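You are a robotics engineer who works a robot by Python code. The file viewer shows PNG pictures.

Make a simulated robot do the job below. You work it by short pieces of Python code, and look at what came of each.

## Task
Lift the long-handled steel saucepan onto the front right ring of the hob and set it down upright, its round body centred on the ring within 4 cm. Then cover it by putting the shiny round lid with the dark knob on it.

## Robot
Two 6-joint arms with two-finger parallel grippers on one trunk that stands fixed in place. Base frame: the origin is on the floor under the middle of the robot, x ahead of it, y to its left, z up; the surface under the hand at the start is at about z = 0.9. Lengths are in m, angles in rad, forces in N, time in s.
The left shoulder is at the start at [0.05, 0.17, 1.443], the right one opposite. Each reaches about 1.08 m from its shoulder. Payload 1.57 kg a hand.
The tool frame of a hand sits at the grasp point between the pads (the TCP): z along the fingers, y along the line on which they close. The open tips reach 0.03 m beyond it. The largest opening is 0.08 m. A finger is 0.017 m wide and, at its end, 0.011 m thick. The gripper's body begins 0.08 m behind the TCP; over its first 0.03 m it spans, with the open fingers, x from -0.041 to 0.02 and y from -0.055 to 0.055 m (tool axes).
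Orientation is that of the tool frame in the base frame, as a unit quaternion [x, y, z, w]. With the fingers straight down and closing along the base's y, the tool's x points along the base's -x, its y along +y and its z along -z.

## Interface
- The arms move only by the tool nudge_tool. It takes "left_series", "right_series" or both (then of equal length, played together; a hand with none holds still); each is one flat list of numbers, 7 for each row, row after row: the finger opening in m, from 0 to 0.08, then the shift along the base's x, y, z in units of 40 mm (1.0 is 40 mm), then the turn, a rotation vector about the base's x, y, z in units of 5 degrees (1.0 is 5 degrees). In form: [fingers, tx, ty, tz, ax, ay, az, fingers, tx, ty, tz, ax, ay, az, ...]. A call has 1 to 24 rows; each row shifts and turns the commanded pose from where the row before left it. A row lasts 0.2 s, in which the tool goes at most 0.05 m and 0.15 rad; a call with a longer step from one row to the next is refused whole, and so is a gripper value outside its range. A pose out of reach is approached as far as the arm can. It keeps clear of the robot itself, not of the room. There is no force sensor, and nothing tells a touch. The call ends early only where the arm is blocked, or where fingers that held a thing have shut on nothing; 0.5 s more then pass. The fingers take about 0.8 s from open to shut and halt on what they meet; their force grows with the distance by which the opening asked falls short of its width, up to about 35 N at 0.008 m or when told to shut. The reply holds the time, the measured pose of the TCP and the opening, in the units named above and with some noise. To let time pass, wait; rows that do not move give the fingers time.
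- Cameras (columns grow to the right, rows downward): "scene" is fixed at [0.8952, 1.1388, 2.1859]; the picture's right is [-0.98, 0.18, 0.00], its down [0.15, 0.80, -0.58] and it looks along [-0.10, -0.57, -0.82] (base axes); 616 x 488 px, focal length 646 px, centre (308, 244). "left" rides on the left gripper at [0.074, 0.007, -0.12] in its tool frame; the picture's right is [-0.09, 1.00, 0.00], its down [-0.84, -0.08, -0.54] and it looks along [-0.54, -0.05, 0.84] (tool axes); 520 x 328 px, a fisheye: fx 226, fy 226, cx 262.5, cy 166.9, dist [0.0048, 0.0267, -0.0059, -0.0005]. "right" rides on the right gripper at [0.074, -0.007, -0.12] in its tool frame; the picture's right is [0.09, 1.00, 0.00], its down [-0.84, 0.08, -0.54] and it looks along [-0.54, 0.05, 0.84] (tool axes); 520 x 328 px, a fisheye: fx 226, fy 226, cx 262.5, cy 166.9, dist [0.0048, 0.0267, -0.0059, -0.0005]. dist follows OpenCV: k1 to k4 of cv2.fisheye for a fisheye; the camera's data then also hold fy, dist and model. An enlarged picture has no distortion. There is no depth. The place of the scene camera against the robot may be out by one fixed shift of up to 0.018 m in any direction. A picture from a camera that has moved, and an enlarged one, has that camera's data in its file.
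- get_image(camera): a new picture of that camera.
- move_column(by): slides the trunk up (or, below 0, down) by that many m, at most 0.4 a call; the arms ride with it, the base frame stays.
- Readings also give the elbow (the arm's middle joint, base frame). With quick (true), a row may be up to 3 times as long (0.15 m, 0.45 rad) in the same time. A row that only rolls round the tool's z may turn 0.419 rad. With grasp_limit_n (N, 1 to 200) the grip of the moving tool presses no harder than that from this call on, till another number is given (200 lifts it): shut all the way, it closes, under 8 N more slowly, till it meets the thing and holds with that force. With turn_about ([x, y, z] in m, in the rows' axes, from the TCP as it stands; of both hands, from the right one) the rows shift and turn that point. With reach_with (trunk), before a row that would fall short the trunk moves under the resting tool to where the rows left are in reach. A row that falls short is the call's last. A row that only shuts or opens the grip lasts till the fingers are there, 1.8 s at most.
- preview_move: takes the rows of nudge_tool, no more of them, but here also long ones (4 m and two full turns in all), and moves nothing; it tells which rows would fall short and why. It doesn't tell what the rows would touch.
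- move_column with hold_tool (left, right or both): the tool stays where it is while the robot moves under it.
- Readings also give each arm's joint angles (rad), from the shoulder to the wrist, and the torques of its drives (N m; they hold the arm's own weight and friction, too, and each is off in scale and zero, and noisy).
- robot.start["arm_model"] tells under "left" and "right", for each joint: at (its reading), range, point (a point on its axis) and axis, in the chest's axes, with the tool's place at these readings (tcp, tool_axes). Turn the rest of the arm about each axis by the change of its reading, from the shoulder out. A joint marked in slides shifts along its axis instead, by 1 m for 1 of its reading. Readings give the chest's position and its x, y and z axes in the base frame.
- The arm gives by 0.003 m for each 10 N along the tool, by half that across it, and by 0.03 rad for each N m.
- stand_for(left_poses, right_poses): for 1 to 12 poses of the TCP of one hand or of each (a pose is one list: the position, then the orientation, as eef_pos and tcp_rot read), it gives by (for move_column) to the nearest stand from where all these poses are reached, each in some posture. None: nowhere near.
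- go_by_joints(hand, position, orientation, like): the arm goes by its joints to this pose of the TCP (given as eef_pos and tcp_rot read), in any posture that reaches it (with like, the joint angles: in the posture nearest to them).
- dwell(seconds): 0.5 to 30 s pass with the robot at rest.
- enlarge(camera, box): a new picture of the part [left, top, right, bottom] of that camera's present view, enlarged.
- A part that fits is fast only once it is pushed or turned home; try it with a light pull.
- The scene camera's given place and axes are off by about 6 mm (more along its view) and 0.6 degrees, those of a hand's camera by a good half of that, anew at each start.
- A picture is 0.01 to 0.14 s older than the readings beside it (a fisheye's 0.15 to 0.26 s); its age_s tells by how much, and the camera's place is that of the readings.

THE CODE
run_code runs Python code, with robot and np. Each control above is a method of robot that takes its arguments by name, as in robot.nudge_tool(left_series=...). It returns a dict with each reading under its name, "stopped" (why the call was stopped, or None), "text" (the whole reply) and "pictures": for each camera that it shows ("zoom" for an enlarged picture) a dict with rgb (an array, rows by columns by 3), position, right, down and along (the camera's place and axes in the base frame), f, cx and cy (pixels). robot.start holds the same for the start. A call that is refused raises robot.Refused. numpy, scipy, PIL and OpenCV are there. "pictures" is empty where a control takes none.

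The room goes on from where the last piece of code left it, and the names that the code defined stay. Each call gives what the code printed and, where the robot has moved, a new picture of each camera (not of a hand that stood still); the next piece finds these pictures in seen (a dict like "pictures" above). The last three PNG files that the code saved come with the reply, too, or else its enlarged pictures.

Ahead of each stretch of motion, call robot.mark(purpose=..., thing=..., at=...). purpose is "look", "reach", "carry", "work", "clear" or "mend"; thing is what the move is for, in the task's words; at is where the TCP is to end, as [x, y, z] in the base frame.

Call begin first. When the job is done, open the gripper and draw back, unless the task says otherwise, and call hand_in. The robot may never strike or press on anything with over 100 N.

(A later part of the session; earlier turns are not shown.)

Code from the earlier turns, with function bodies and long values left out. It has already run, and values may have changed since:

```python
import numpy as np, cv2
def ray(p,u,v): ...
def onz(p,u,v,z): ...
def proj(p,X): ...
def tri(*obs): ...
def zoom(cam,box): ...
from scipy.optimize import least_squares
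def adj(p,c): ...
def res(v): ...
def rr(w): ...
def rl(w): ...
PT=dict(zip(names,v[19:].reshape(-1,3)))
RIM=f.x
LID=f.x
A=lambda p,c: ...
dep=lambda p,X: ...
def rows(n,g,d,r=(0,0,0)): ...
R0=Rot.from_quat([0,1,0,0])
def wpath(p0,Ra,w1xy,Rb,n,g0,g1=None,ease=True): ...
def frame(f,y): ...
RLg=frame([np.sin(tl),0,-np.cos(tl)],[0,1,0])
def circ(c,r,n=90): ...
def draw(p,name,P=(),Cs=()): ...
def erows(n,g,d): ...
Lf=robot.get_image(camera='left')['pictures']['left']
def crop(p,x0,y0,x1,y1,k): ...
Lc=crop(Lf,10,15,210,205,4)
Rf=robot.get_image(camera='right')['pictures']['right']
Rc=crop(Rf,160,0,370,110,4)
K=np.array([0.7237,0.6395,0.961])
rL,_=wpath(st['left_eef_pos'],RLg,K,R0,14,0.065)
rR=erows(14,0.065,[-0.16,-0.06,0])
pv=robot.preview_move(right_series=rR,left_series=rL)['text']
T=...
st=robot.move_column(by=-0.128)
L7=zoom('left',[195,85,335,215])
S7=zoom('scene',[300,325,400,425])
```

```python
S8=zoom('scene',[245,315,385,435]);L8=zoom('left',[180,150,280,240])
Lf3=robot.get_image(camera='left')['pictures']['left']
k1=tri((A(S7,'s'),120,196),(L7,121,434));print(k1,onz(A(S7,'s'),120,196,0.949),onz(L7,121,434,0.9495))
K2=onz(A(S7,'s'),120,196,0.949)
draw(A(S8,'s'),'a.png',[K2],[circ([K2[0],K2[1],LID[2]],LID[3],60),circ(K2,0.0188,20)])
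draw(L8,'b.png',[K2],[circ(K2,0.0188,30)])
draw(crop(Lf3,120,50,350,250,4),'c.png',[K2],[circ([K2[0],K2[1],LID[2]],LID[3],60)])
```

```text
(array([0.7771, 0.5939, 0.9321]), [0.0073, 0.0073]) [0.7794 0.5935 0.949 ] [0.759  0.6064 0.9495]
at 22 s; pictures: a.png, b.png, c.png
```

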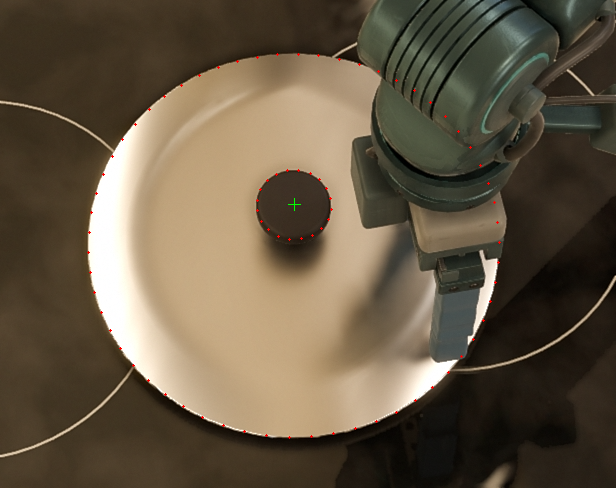

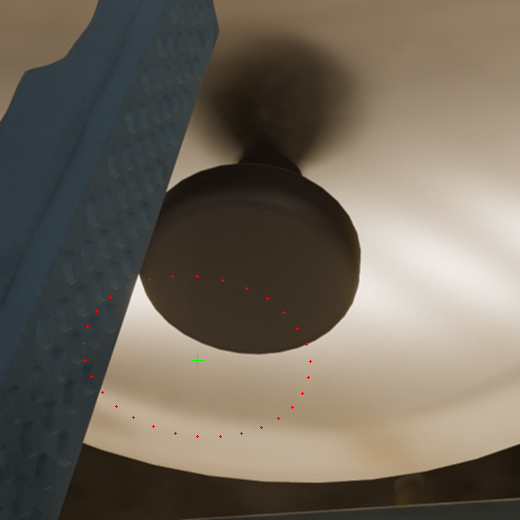

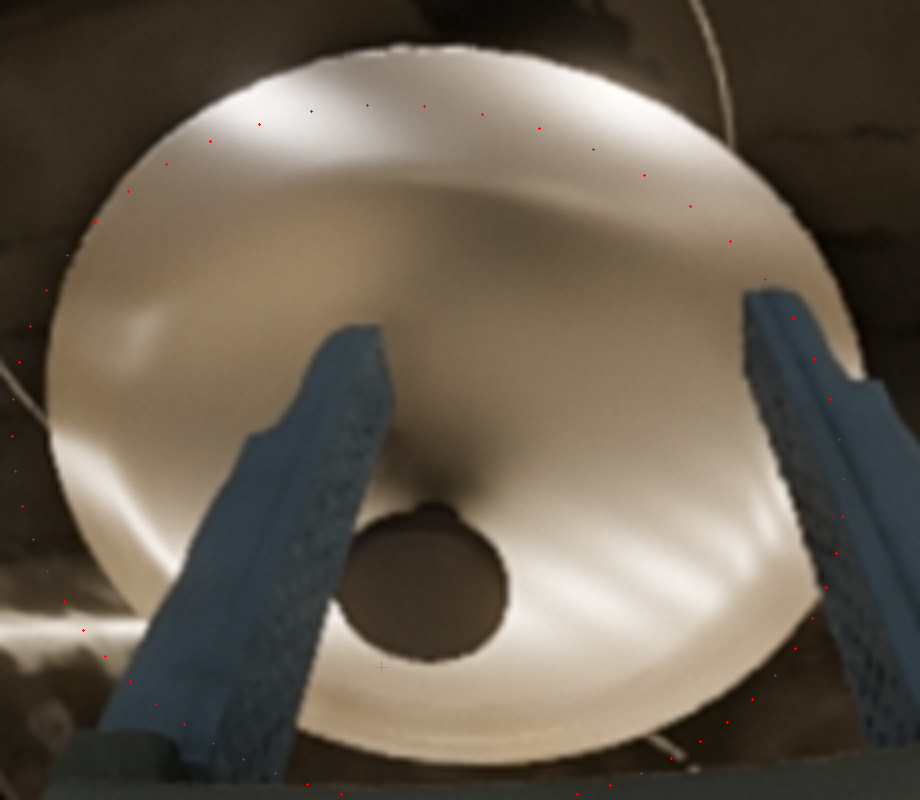

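```python
print(S8['age_s'],L8['age_s'])
st=robot.dwell(seconds=1.0);print(st['text'])
S8=zoom('scene',[235,305,375,425]);Lf3=robot.get_image(camera='left')['pictures']['left']
draw(A(S8,'s'),'a.png',[K2],[circ([K2[0],K2[1],LID[2]],LID[3],60),circ(K2,0.0188,20)])
Lc3=crop(Lf3,100,50,350,250,4)
draw(Lc3,'c.png',[K2],[circ([K2[0],K2[1],LID[2]],LID[3],60)])
```

```text
0.031 0.228
time_s: 22.8
left_eef_pos: [0.7225, 0.6398, 0.9607]
left_tcp_rot: [0.0, 1.0, 0.001, -0.001]
left_grip_width: 0.0643
left_joint angles: [0.609, 0.0, 0.209, 0.209, -0.002, -1.569, -0.611]
left_joint torques: [-0.07, 0.09, -0.33, 0.05, -0.01, 0.0, 0.0]
left_elbow: [0.6396, 0.581, 1.1834]
right_eef_pos: [0.5394, -0.1699, 0.9874]
right_tcp_rot: [0.628, 0.742, 0.231, -0.038]
right_grip_width: 0.0652
right_joint angles: [0.197, 0.0, 0.019, 0.026, 0.45, -1.415, 1.173]
right_joint torques: [0.04, -0.01, -0.29, -0.24, 0.47, 0.14, 0.0]
right_elbow: [0.3884, -0.2406, 1.1828]
trunk travel left (down, up): [-0.689, 0.281]
chest position: [0.001, 0.001, 1.1834]
chest axes: [[1.0, 0.0, -0.0013], [0.0, 1.0, -0.0006], [0.0013, 0.0006, 1.0]]
at 23 s; pictures: scene, a.png, c.png
```

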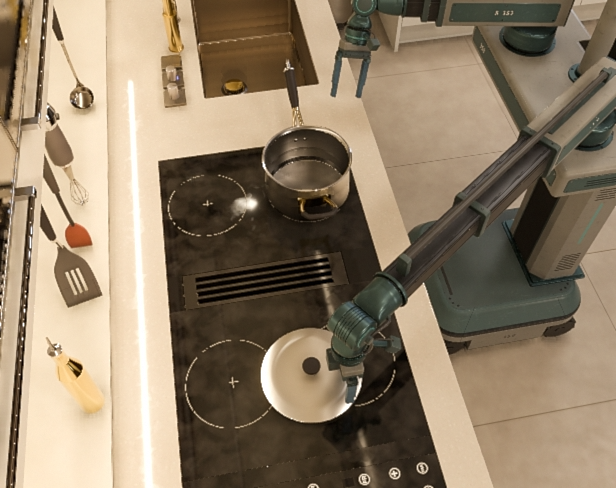

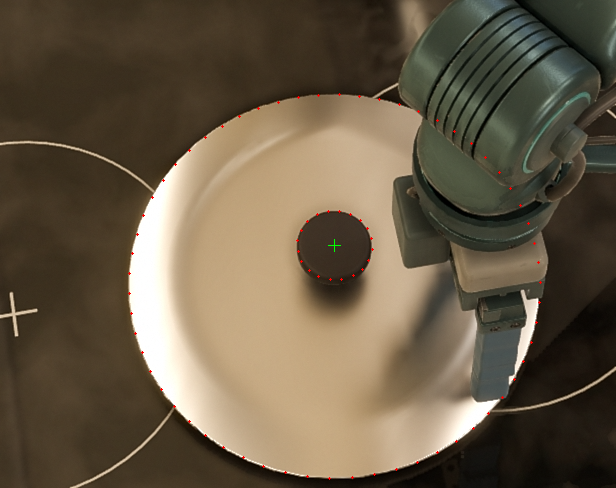

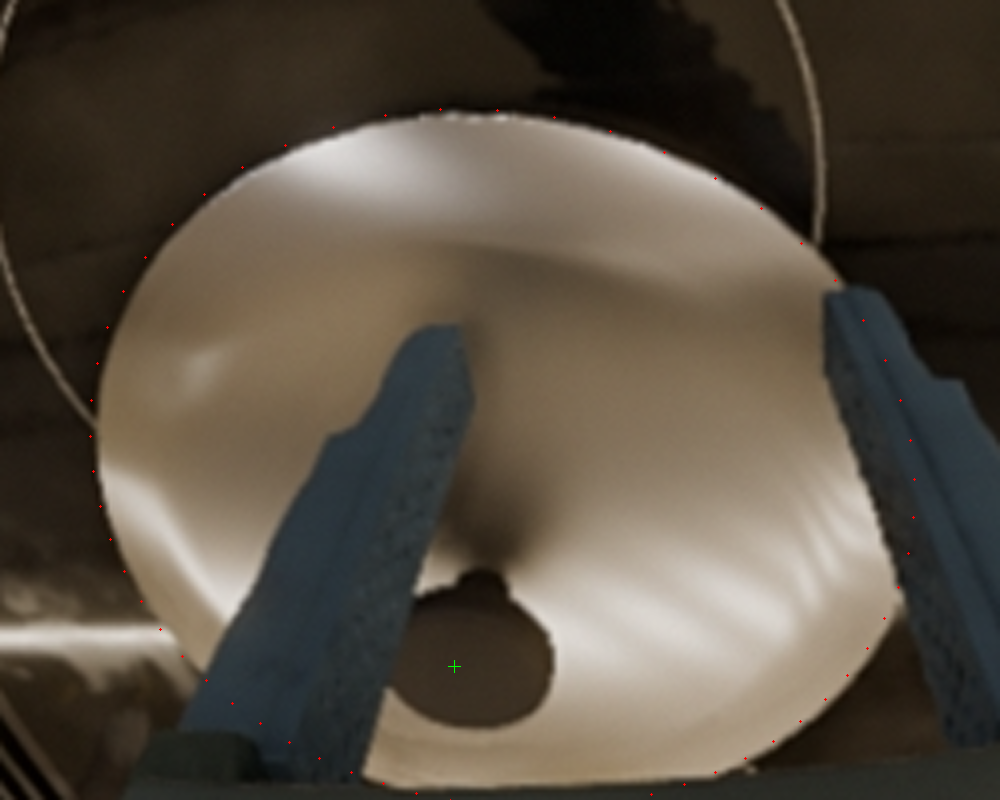

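```python
e=[(98,440),(470,116),(150,255),(700,175),(895,615),(790,738),(170,635),(380,780)]
fl=least_squares(lambda w:[np.linalg.norm(onz(Lc3,a,b,LID[2])[:2]-w[:2])-w[2] for a,b in e],[0.78,0.595,0.105]);print(fl.x,onz(Lc3,468,668,0.949),K2)
K3=np.array([0.779,0.596,0.9605])
p0=np.array([0.7232,0.6397,0.9605]);p1=np.array([p0[0],K3[1],p0[2]])
u=np.linspace(0,1,9);t=(u*u*(3-2*u))[:,None]
B=(1-t)**2*p0+2*t*(1-t)*p1+t*t*K3
r=[float(x) for d in np.diff(B,axis=0) for x in [0.065,*(d/0.04),0,0,0]]
pv=robot.preview_move(left_series=r)['text'];print(pv)
if 'every row' in pv and np.linalg.norm(fl.x[:2]-K3[:2])<0.004:
    robot.mark(purpose='mend',thing='shiny round lid with the dark knob',at=[float(x) for x in K3])
    st=robot.nudge_tool(left_series=r);print(st['text'])
    L7=zoom('left',[195,85,335,215]);e=np.array(st['left_eef_pos']);draw(L7,'a.png',[[e[0],e[1],0.949]],[circ([e[0],e[1],0.949],0.0188,30)])
```

```text
[0.7806 0.5956 0.1053] [0.7802 0.5964 0.949 ] [0.7794 0.5935 0.949 ]
every row is in reach
time_s: 24.7
left_eef_pos: [0.7784, 0.5948, 0.9619]
left_tcp_rot: [0.0, 1.0, 0.001, -0.001]
left_grip_width: 0.0643
left_joint angles: [0.527, 0.0, 0.222, 0.222, -0.002, -1.569, -0.529]
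left_joint torques: [-0.15, 0.09, -0.33, -0.47, 0.05, 0.07, -0.03]
left_elbow: [0.6923, 0.5438, 1.1831]
right_eef_pos: [0.5394, -0.1701, 0.9874]
right_tcp_rot: [0.628, 0.742, 0.231, -0.038]
right_grip_width: 0.0652
right_joint angles: [0.197, 0.0, 0.019, 0.026, 0.45, -1.415, 1.171]
right_joint torques: [0.08, 0.0, -0.22, 0.36, 0.47, 0.14, 0.01]
right_elbow: [0.3884, -0.2406, 1.1828]
left joints allow a turn about the tool's z of: [2.443, -3.491]
trunk travel left (down, up): [-0.689, 0.281]
chest position: [0.0011, 0.001, 1.1834]
chest axes: [[1.0, 0.0, -0.0013], [0.0, 1.0, -0.0006], [0.0013, 0.0006, 1.0]]
at 25 s; pictures: scene, left, a.png
```

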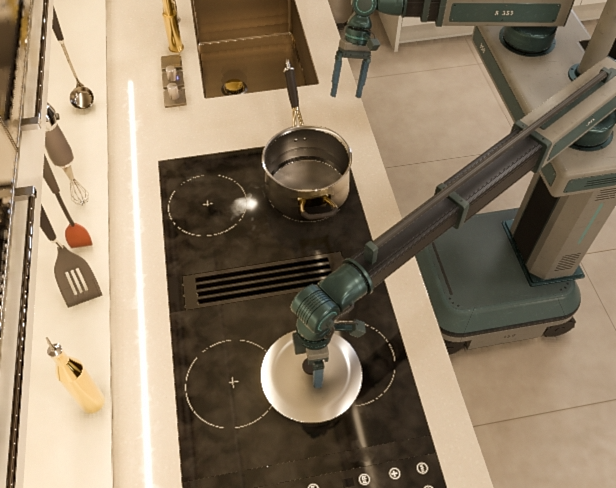

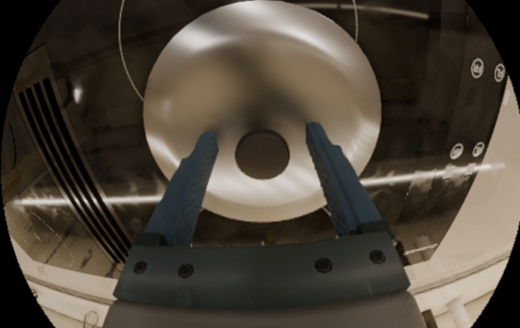

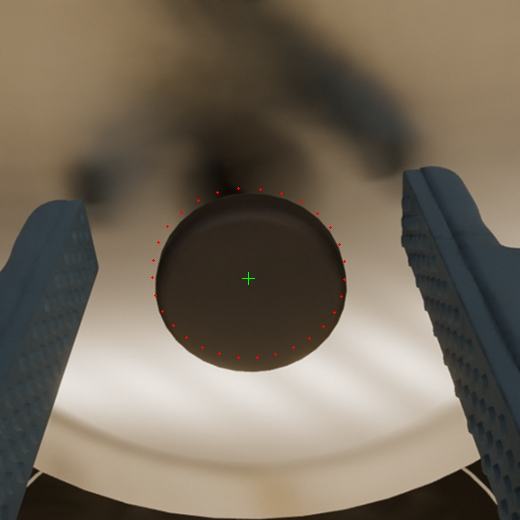

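```python
robot.mark(purpose='reach',thing='shiny round lid with the dark knob',at=[float(x) for x in K3])
st=robot.nudge_tool(left_series=[0,0,0,0,0,0,0]);print(st['text']);GL=st
Lg=robot.get_image(camera='left')['pictures']['left']
if 0.032<st['left_grip_width']<0.041:
    robot.mark(purpose='carry',thing='shiny round lid with the dark knob',at=[0.695,0.099,1.081])
    st=robot.move_column(by=0.165);print(st['text'])
Lu=robot.get_image(camera='left')['pictures']['left']
for p,q,n in((Lg,GL,'a.png'),(Lu,st,'b.png')):
    e=np.array(q['left_eef_pos']);draw(crop(p,130,0,395,235,3),n,[],[circ(e+[0,0,LID[2]-0.961],0.1053,60)])
```

```text
time_s: 26.6
left_eef_pos: [0.7787, 0.5951, 0.962]
left_tcp_rot: [0.002, 1.0, 0.001, -0.001]
left_grip_width: 0.0367
left_joint angles: [0.527, 0.0, 0.222, 0.222, -0.002, -1.571, -0.531]
left_joint torques: [0.69, 0.1, 0.33, 0.24, -0.14, 0.02, -0.02]
left_elbow: [0.6949, 0.543, 1.1847]
right_eef_pos: [0.5394, -0.1702, 0.9874]
right_tcp_rot: [0.628, 0.742, 0.231, -0.038]
right_grip_width: 0.0652
right_joint angles: [0.197, 0.0, 0.019, 0.026, 0.45, -1.415, 1.171]
right_joint torques: [0.04, -0.02, -0.26, 0.03, 0.45, 0.14, 0.01]
right_elbow: [0.3884, -0.2406, 1.1828]
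left joints allow a turn about the tool's z of: [2.443, -3.491]
trunk travel left (down, up): [-0.689, 0.281]
chest position: [0.0011, 0.0009, 1.1834]
chest axes: [[1.0, -0.0001, -0.0014], [0.0001, 1.0, -0.0005], [0.0014, 0.0005, 1.0]]
time_s: 28.8
left_eef_pos: [0.7797, 0.5959, 1.1283]
left_tcp_rot: [0.002, 1.0, 0.0, -0.001]
left_grip_width: 0.0367
left_joint angles: [0.529, 0.0, 0.222, 0.222, -0.002, -1.573, -0.531]
left_joint torques: [-0.26, 0.08, -0.03, 0.28, -0.02, 0.02, 0.01]
left_elbow: [0.6924, 0.5453, 1.3502]
right_eef_pos: [0.5386, -0.171, 1.1521]
right_tcp_rot: [0.629, 0.742, 0.23, -0.038]
right_grip_width: 0.0652
right_joint angles: [0.197, 0.0, 0.019, 0.026, 0.449, -1.415, 1.173]
right_joint torques: [0.41, -0.02, 0.27, 0.34, 0.54, 0.17, -0.05]
right_elbow: [0.3855, -0.238, 1.35]
trunk travel left (down, up): [-0.854, 0.116]
chest position: [0.0028, 0.0003, 1.3492]
chest axes: [[1.0, 0.0, -0.0014], [0.0, 1.0, -0.0007], [0.0014, 0.0007, 1.0]]
at 29 s; pictures: scene, right, left, a.png, b.png
```

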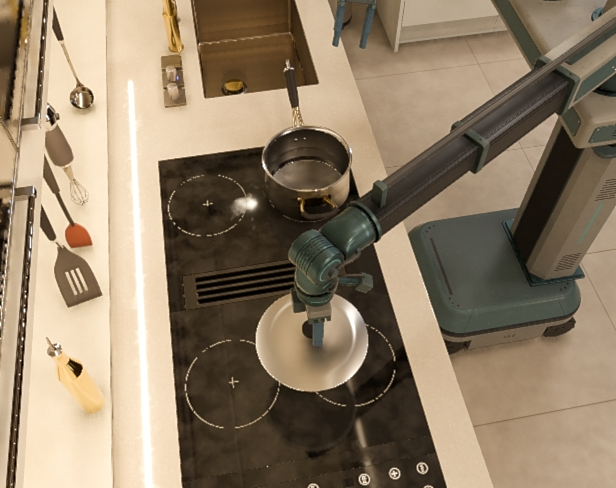

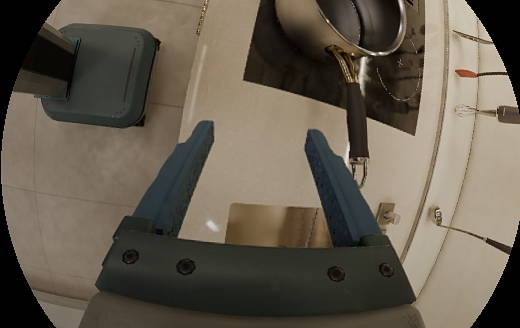

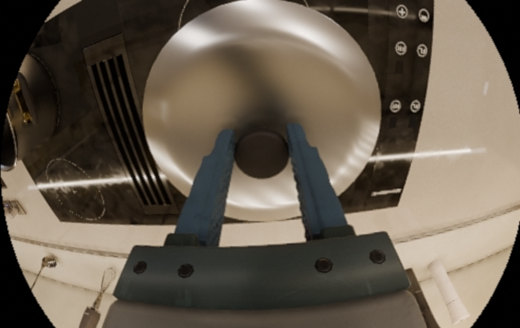

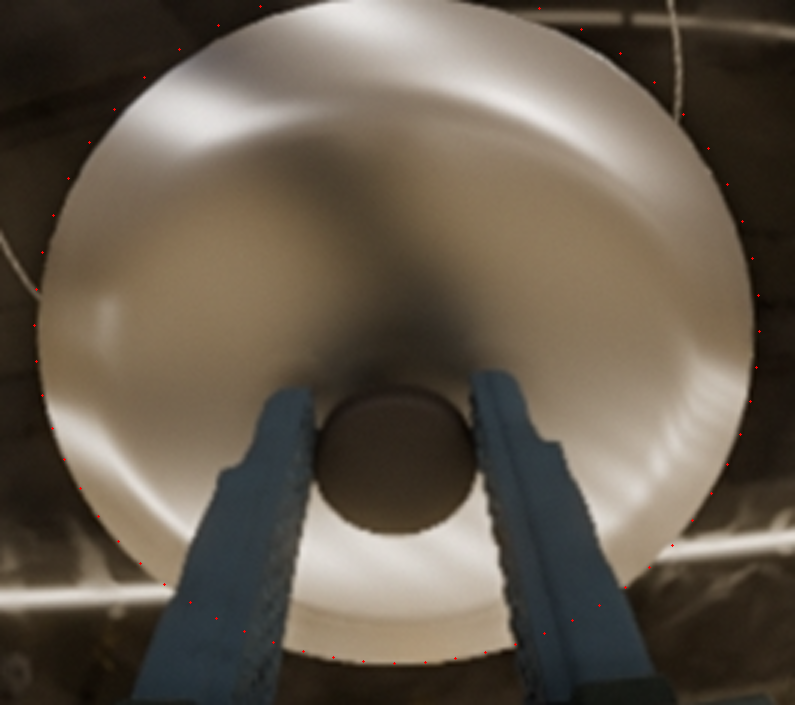

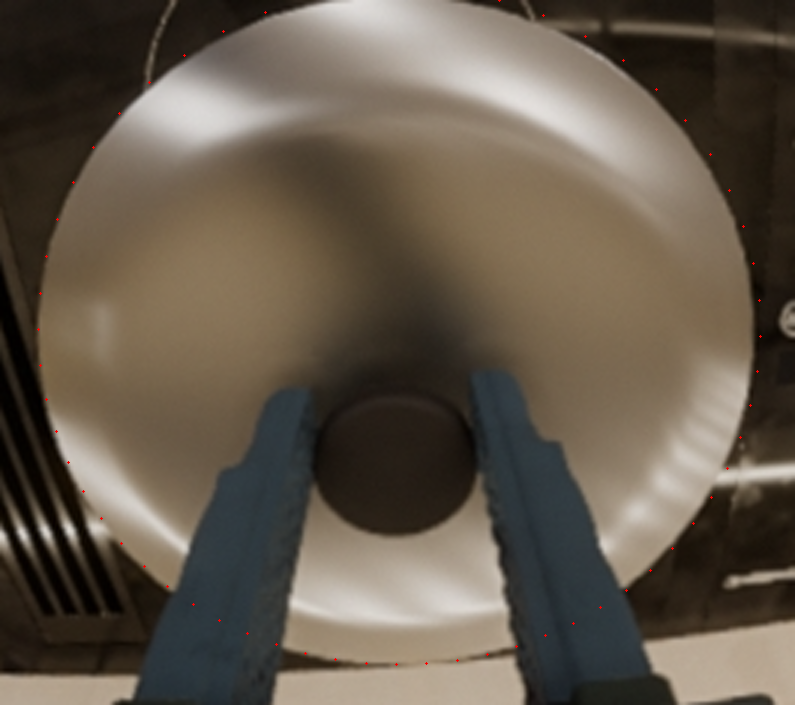

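```python
r=erows(18,0,[0.6945-0.7793,0.099-0.5957,0])
pv=robot.preview_move(left_series=r)['text'];print(pv)
if 'every row' in pv:
    st=robot.nudge_tool(left_series=r);print(st['text'])
    e=np.array(st['left_eef_pos']);LC=e+[0.002,0,LID[2]-0.962]
    S9=zoom('scene',[235,95,385,230]);draw(A(S9,'s'),'a.png',[],[circ(T,0.106,60),circ(LC,0.1053,60)])
    Rf=robot.get_image(camera='right')['pictures']['right'];Rc=crop(Rf,260,0,440,110,5);draw(Rc,'b.png',[],[circ(T,0.106,60),circ(LC,0.1053,60)])
```

```text
every row is in reach
time_s: 32.8
left_eef_pos: [0.6953, 0.0977, 1.1267]
left_tcp_rot: [0.001, 1.0, 0.001, -0.002]
left_grip_width: 0.0367
left_joint angles: [-0.113, 0.0, 0.124, 0.124, -0.002, -1.574, 0.11]
left_joint torques: [0.58, 0.09, -0.61, -0.71, 0.04, -0.06, -0.06]
left_elbow: [0.5939, 0.1074, 1.3494]
right_eef_pos: [0.5392, -0.171, 1.1519]
right_tcp_rot: [0.628, 0.742, 0.232, -0.038]
right_grip_width: 0.0652
right_joint angles: [0.197, 0.0, 0.019, 0.026, 0.449, -1.415, 1.173]
right_joint torques: [0.05, -0.02, -0.09, -0.2, 0.47, 0.14, 0.0]
right_elbow: [0.3866, -0.2405, 1.3486]
left joints allow a turn about the tool's z of: [2.967, -2.793]
trunk travel left (down, up): [-0.854, 0.116]
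chest position: [0.0013, -0.0002, 1.3487]
chest axes: [[1.0, 0.0, -0.0015], [0.0, 1.0, 0.0002], [0.0015, -0.0002, 1.0]]
at 33 s; pictures: scene, left, a.png, b.png
```

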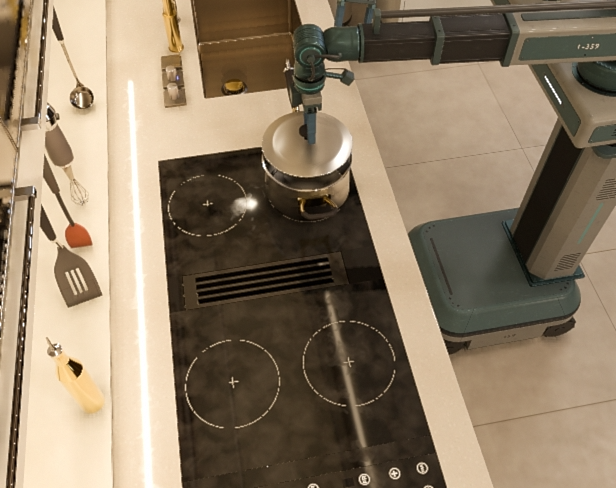

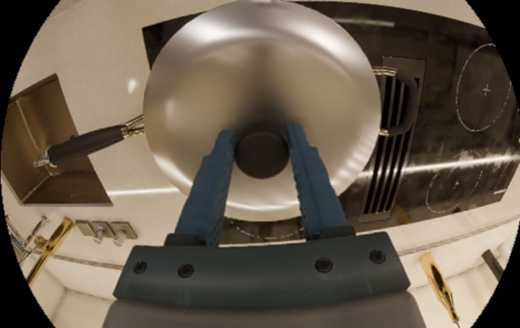

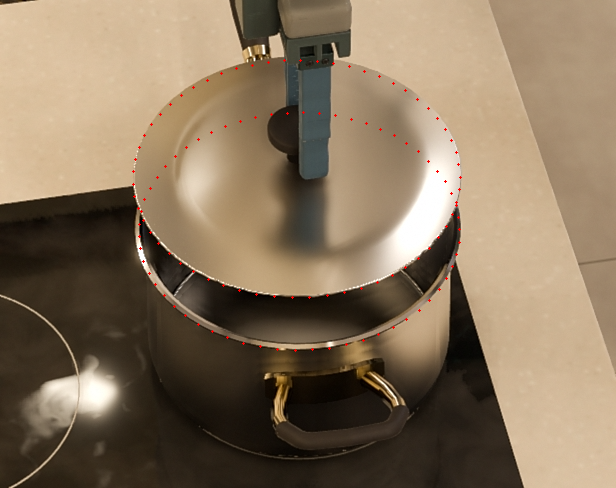

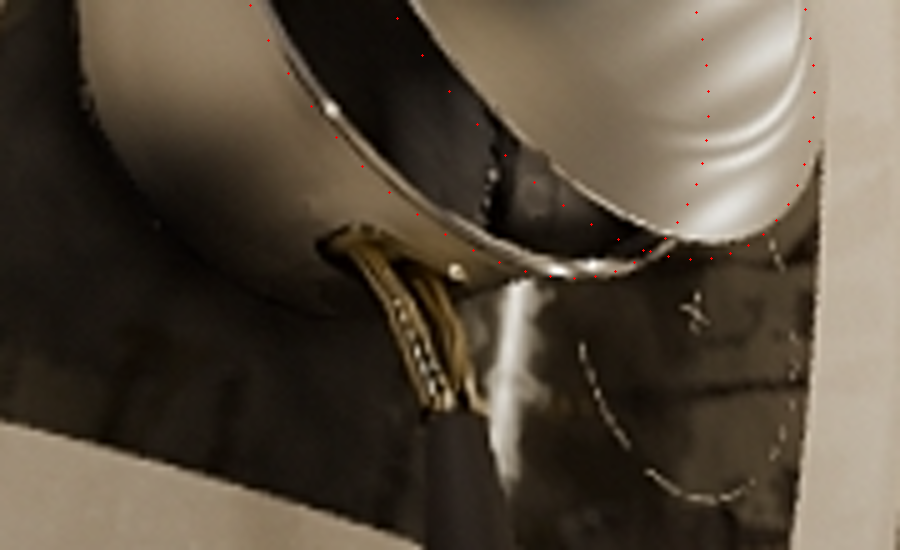

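```python
st=robot.move_column(by=-0.0445);print(st['text'])
e=np.array(st['left_eef_pos']);LC=e+[0.002,0,LID[2]-0.962]
S9=zoom('scene',[245,110,375,230]);draw(A(S9,'s'),'a.png')
Rf=robot.get_image(camera='right')['pictures']['right'];Rc=crop(Rf,270,0,450,110,5);draw(Rc,'b.png')
```

```text
time_s: 33.9
left_eef_pos: [0.6933, 0.0984, 1.0829]
left_tcp_rot: [0.001, 1.0, 0.001, -0.001]
left_grip_width: 0.0367
left_joint angles: [-0.112, 0.0, 0.124, 0.124, -0.002, -1.574, 0.11]
left_joint torques: [0.06, 0.11, 0.37, 0.24, 0.01, 0.01, -0.02]
left_elbow: [0.5956, 0.1081, 1.3056]
right_eef_pos: [0.5388, -0.1705, 1.1084]
right_tcp_rot: [0.628, 0.742, 0.23, -0.038]
right_grip_width: 0.0652
right_joint angles: [0.195, 0.0, 0.019, 0.026, 0.449, -1.415, 1.173]
right_joint torques: [-0.28, -0.02, 0.38, 0.44, 0.38, 0.13, 0.02]
right_elbow: [0.3886, -0.2396, 1.3086]
trunk travel left (down, up): [-0.809, 0.161]
chest position: [0.0014, 0.0003, 1.3039]
chest axes: [[1.0, 0.0, -0.0013], [0.0, 1.0, 0.0002], [0.0013, -0.0002, 1.0]]
at 34 s; pictures: scene, right, left, a.png, b.png
```

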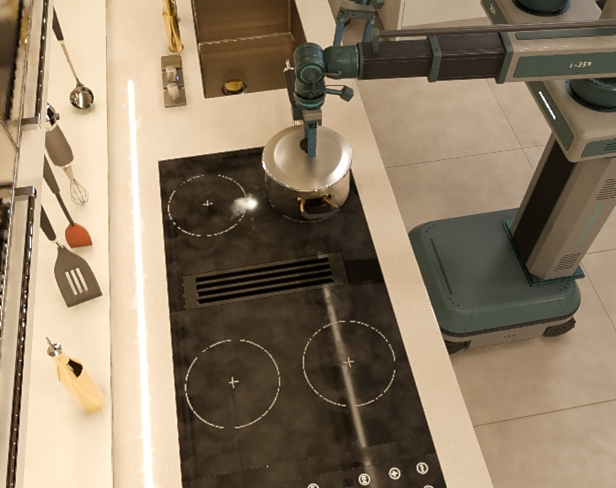

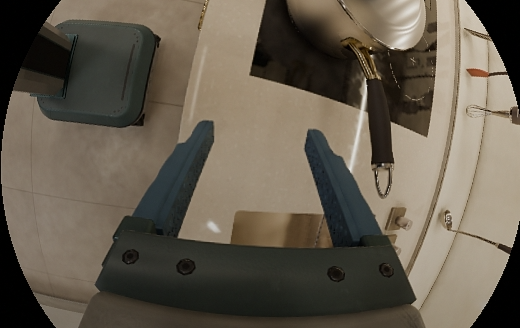

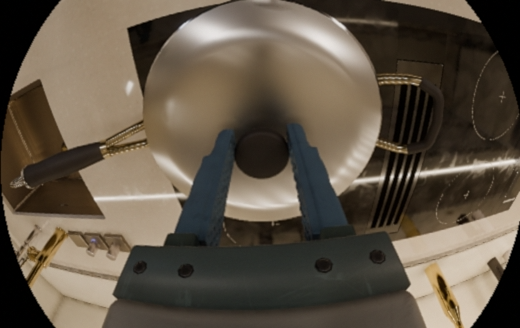

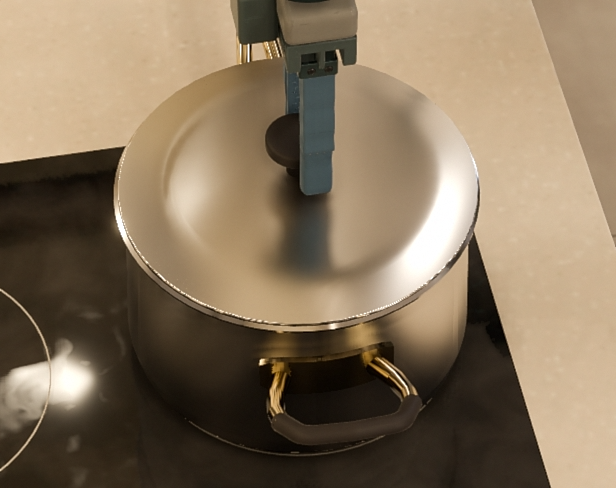

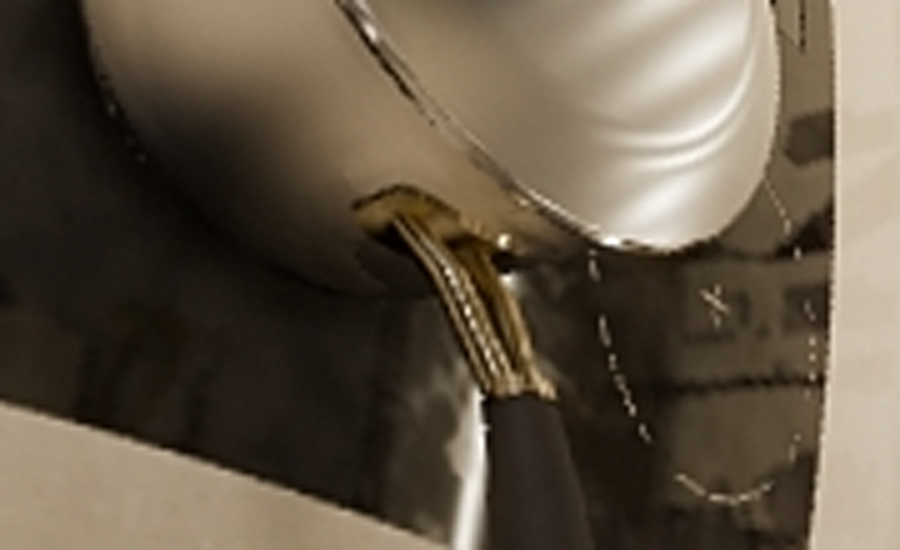

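```python
robot.mark(purpose='clear',thing='shiny round lid with the dark knob',at=[0.694,0.098,1.223])
st=robot.nudge_tool(left_series=[0.08,0,0,0,0,0,0]);print(st['left_grip_width'])
if st['left_grip_width']>0.06:
    st=robot.move_column(by=0.14);print(st['text'])
S9=zoom('scene',[245,110,375,230]);draw(A(S9,'s'),'a.png',[[0.696,0.099,1.068]])
Lf=robot.get_image(camera='left')['pictures']['left'];draw(crop(Lf,90,0,400,200,3),'b.png',[[0.696,0.099,1.068]],[circ([0.696,0.099,1.028],0.1053,48)])
```

```text
0.0799
time_s: 37.1
left_eef_pos: [0.6945, 0.0976, 1.2223]
left_tcp_rot: [0.001, 1.0, 0.0, 0.001]
left_grip_width: 0.0799
left_joint angles: [-0.112, 0.0, 0.124, 0.124, 0.0, -1.569, 0.11]
left_joint torques: [-0.18, 0.07, -0.55, -0.73, 0.01, 0.02, -0.01]
left_elbow: [0.5929, 0.1093, 1.4464]
right_eef_pos: [0.5391, -0.1722, 1.2457]
right_tcp_rot: [0.628, 0.742, 0.232, -0.038]
right_grip_width: 0.0652
right_joint angles: [0.197, 0.0, 0.019, 0.026, 0.45, -1.415, 1.173]
right_joint torques: [0.38, -0.01, -0.81, -0.6, 0.52, 0.15, -0.04]
right_elbow: [0.3862, -0.2391, 1.4453]
trunk travel left (down, up): [-0.949, 0.021]
chest position: [0.0023, -0.0011, 1.4424]
chest axes: [[1.0, 0.0, -0.0013], [0.0, 1.0, 0.0003], [0.0013, -0.0003, 1.0]]
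at 37 s; pictures: scene, right, left, a.png, b.png
```

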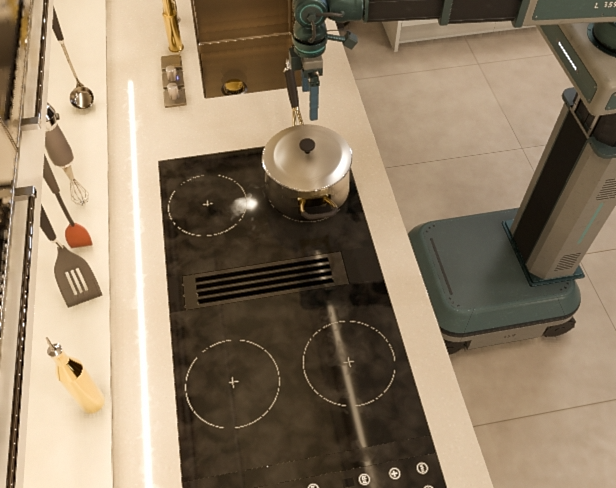

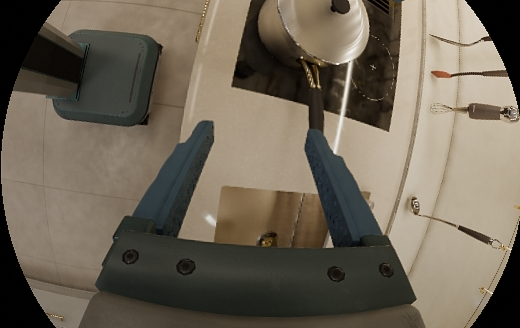

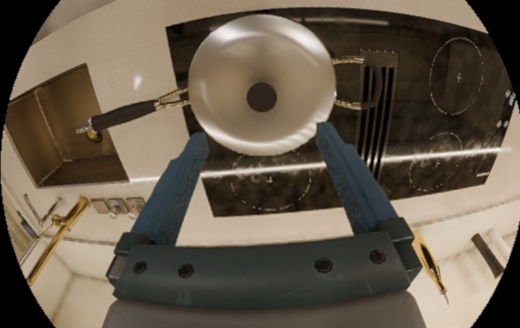

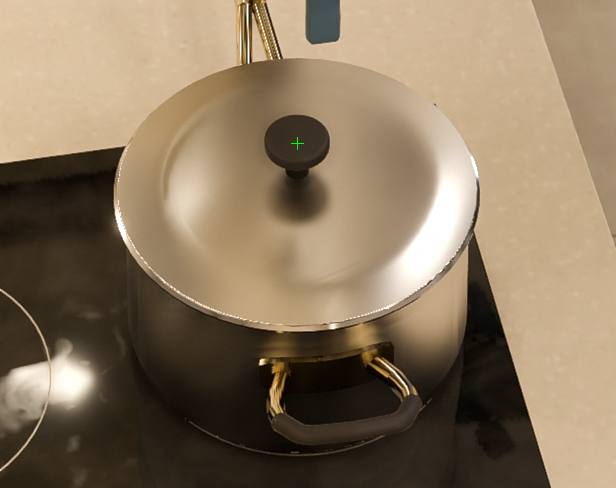

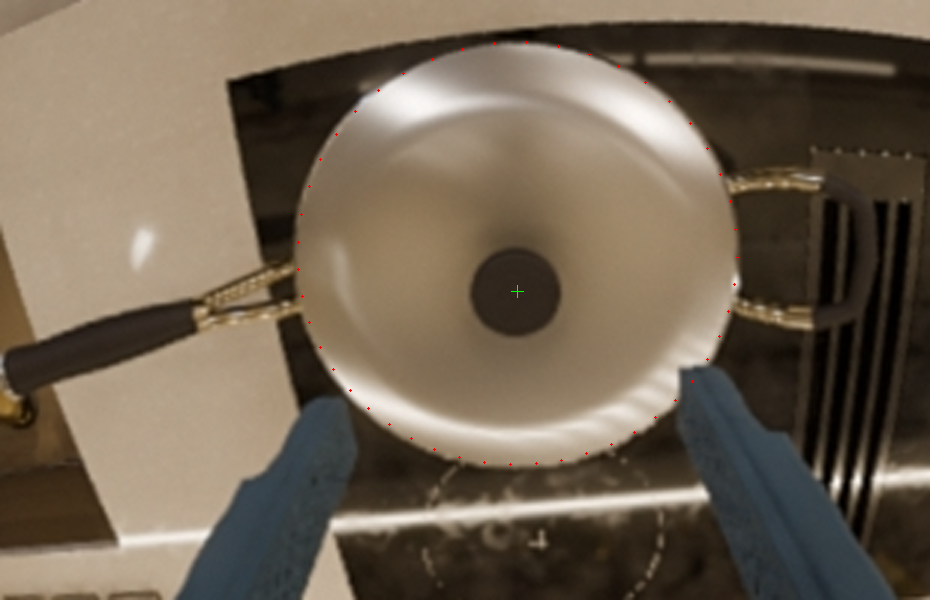

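Request:
hand_in()

```text
Handed in.
```

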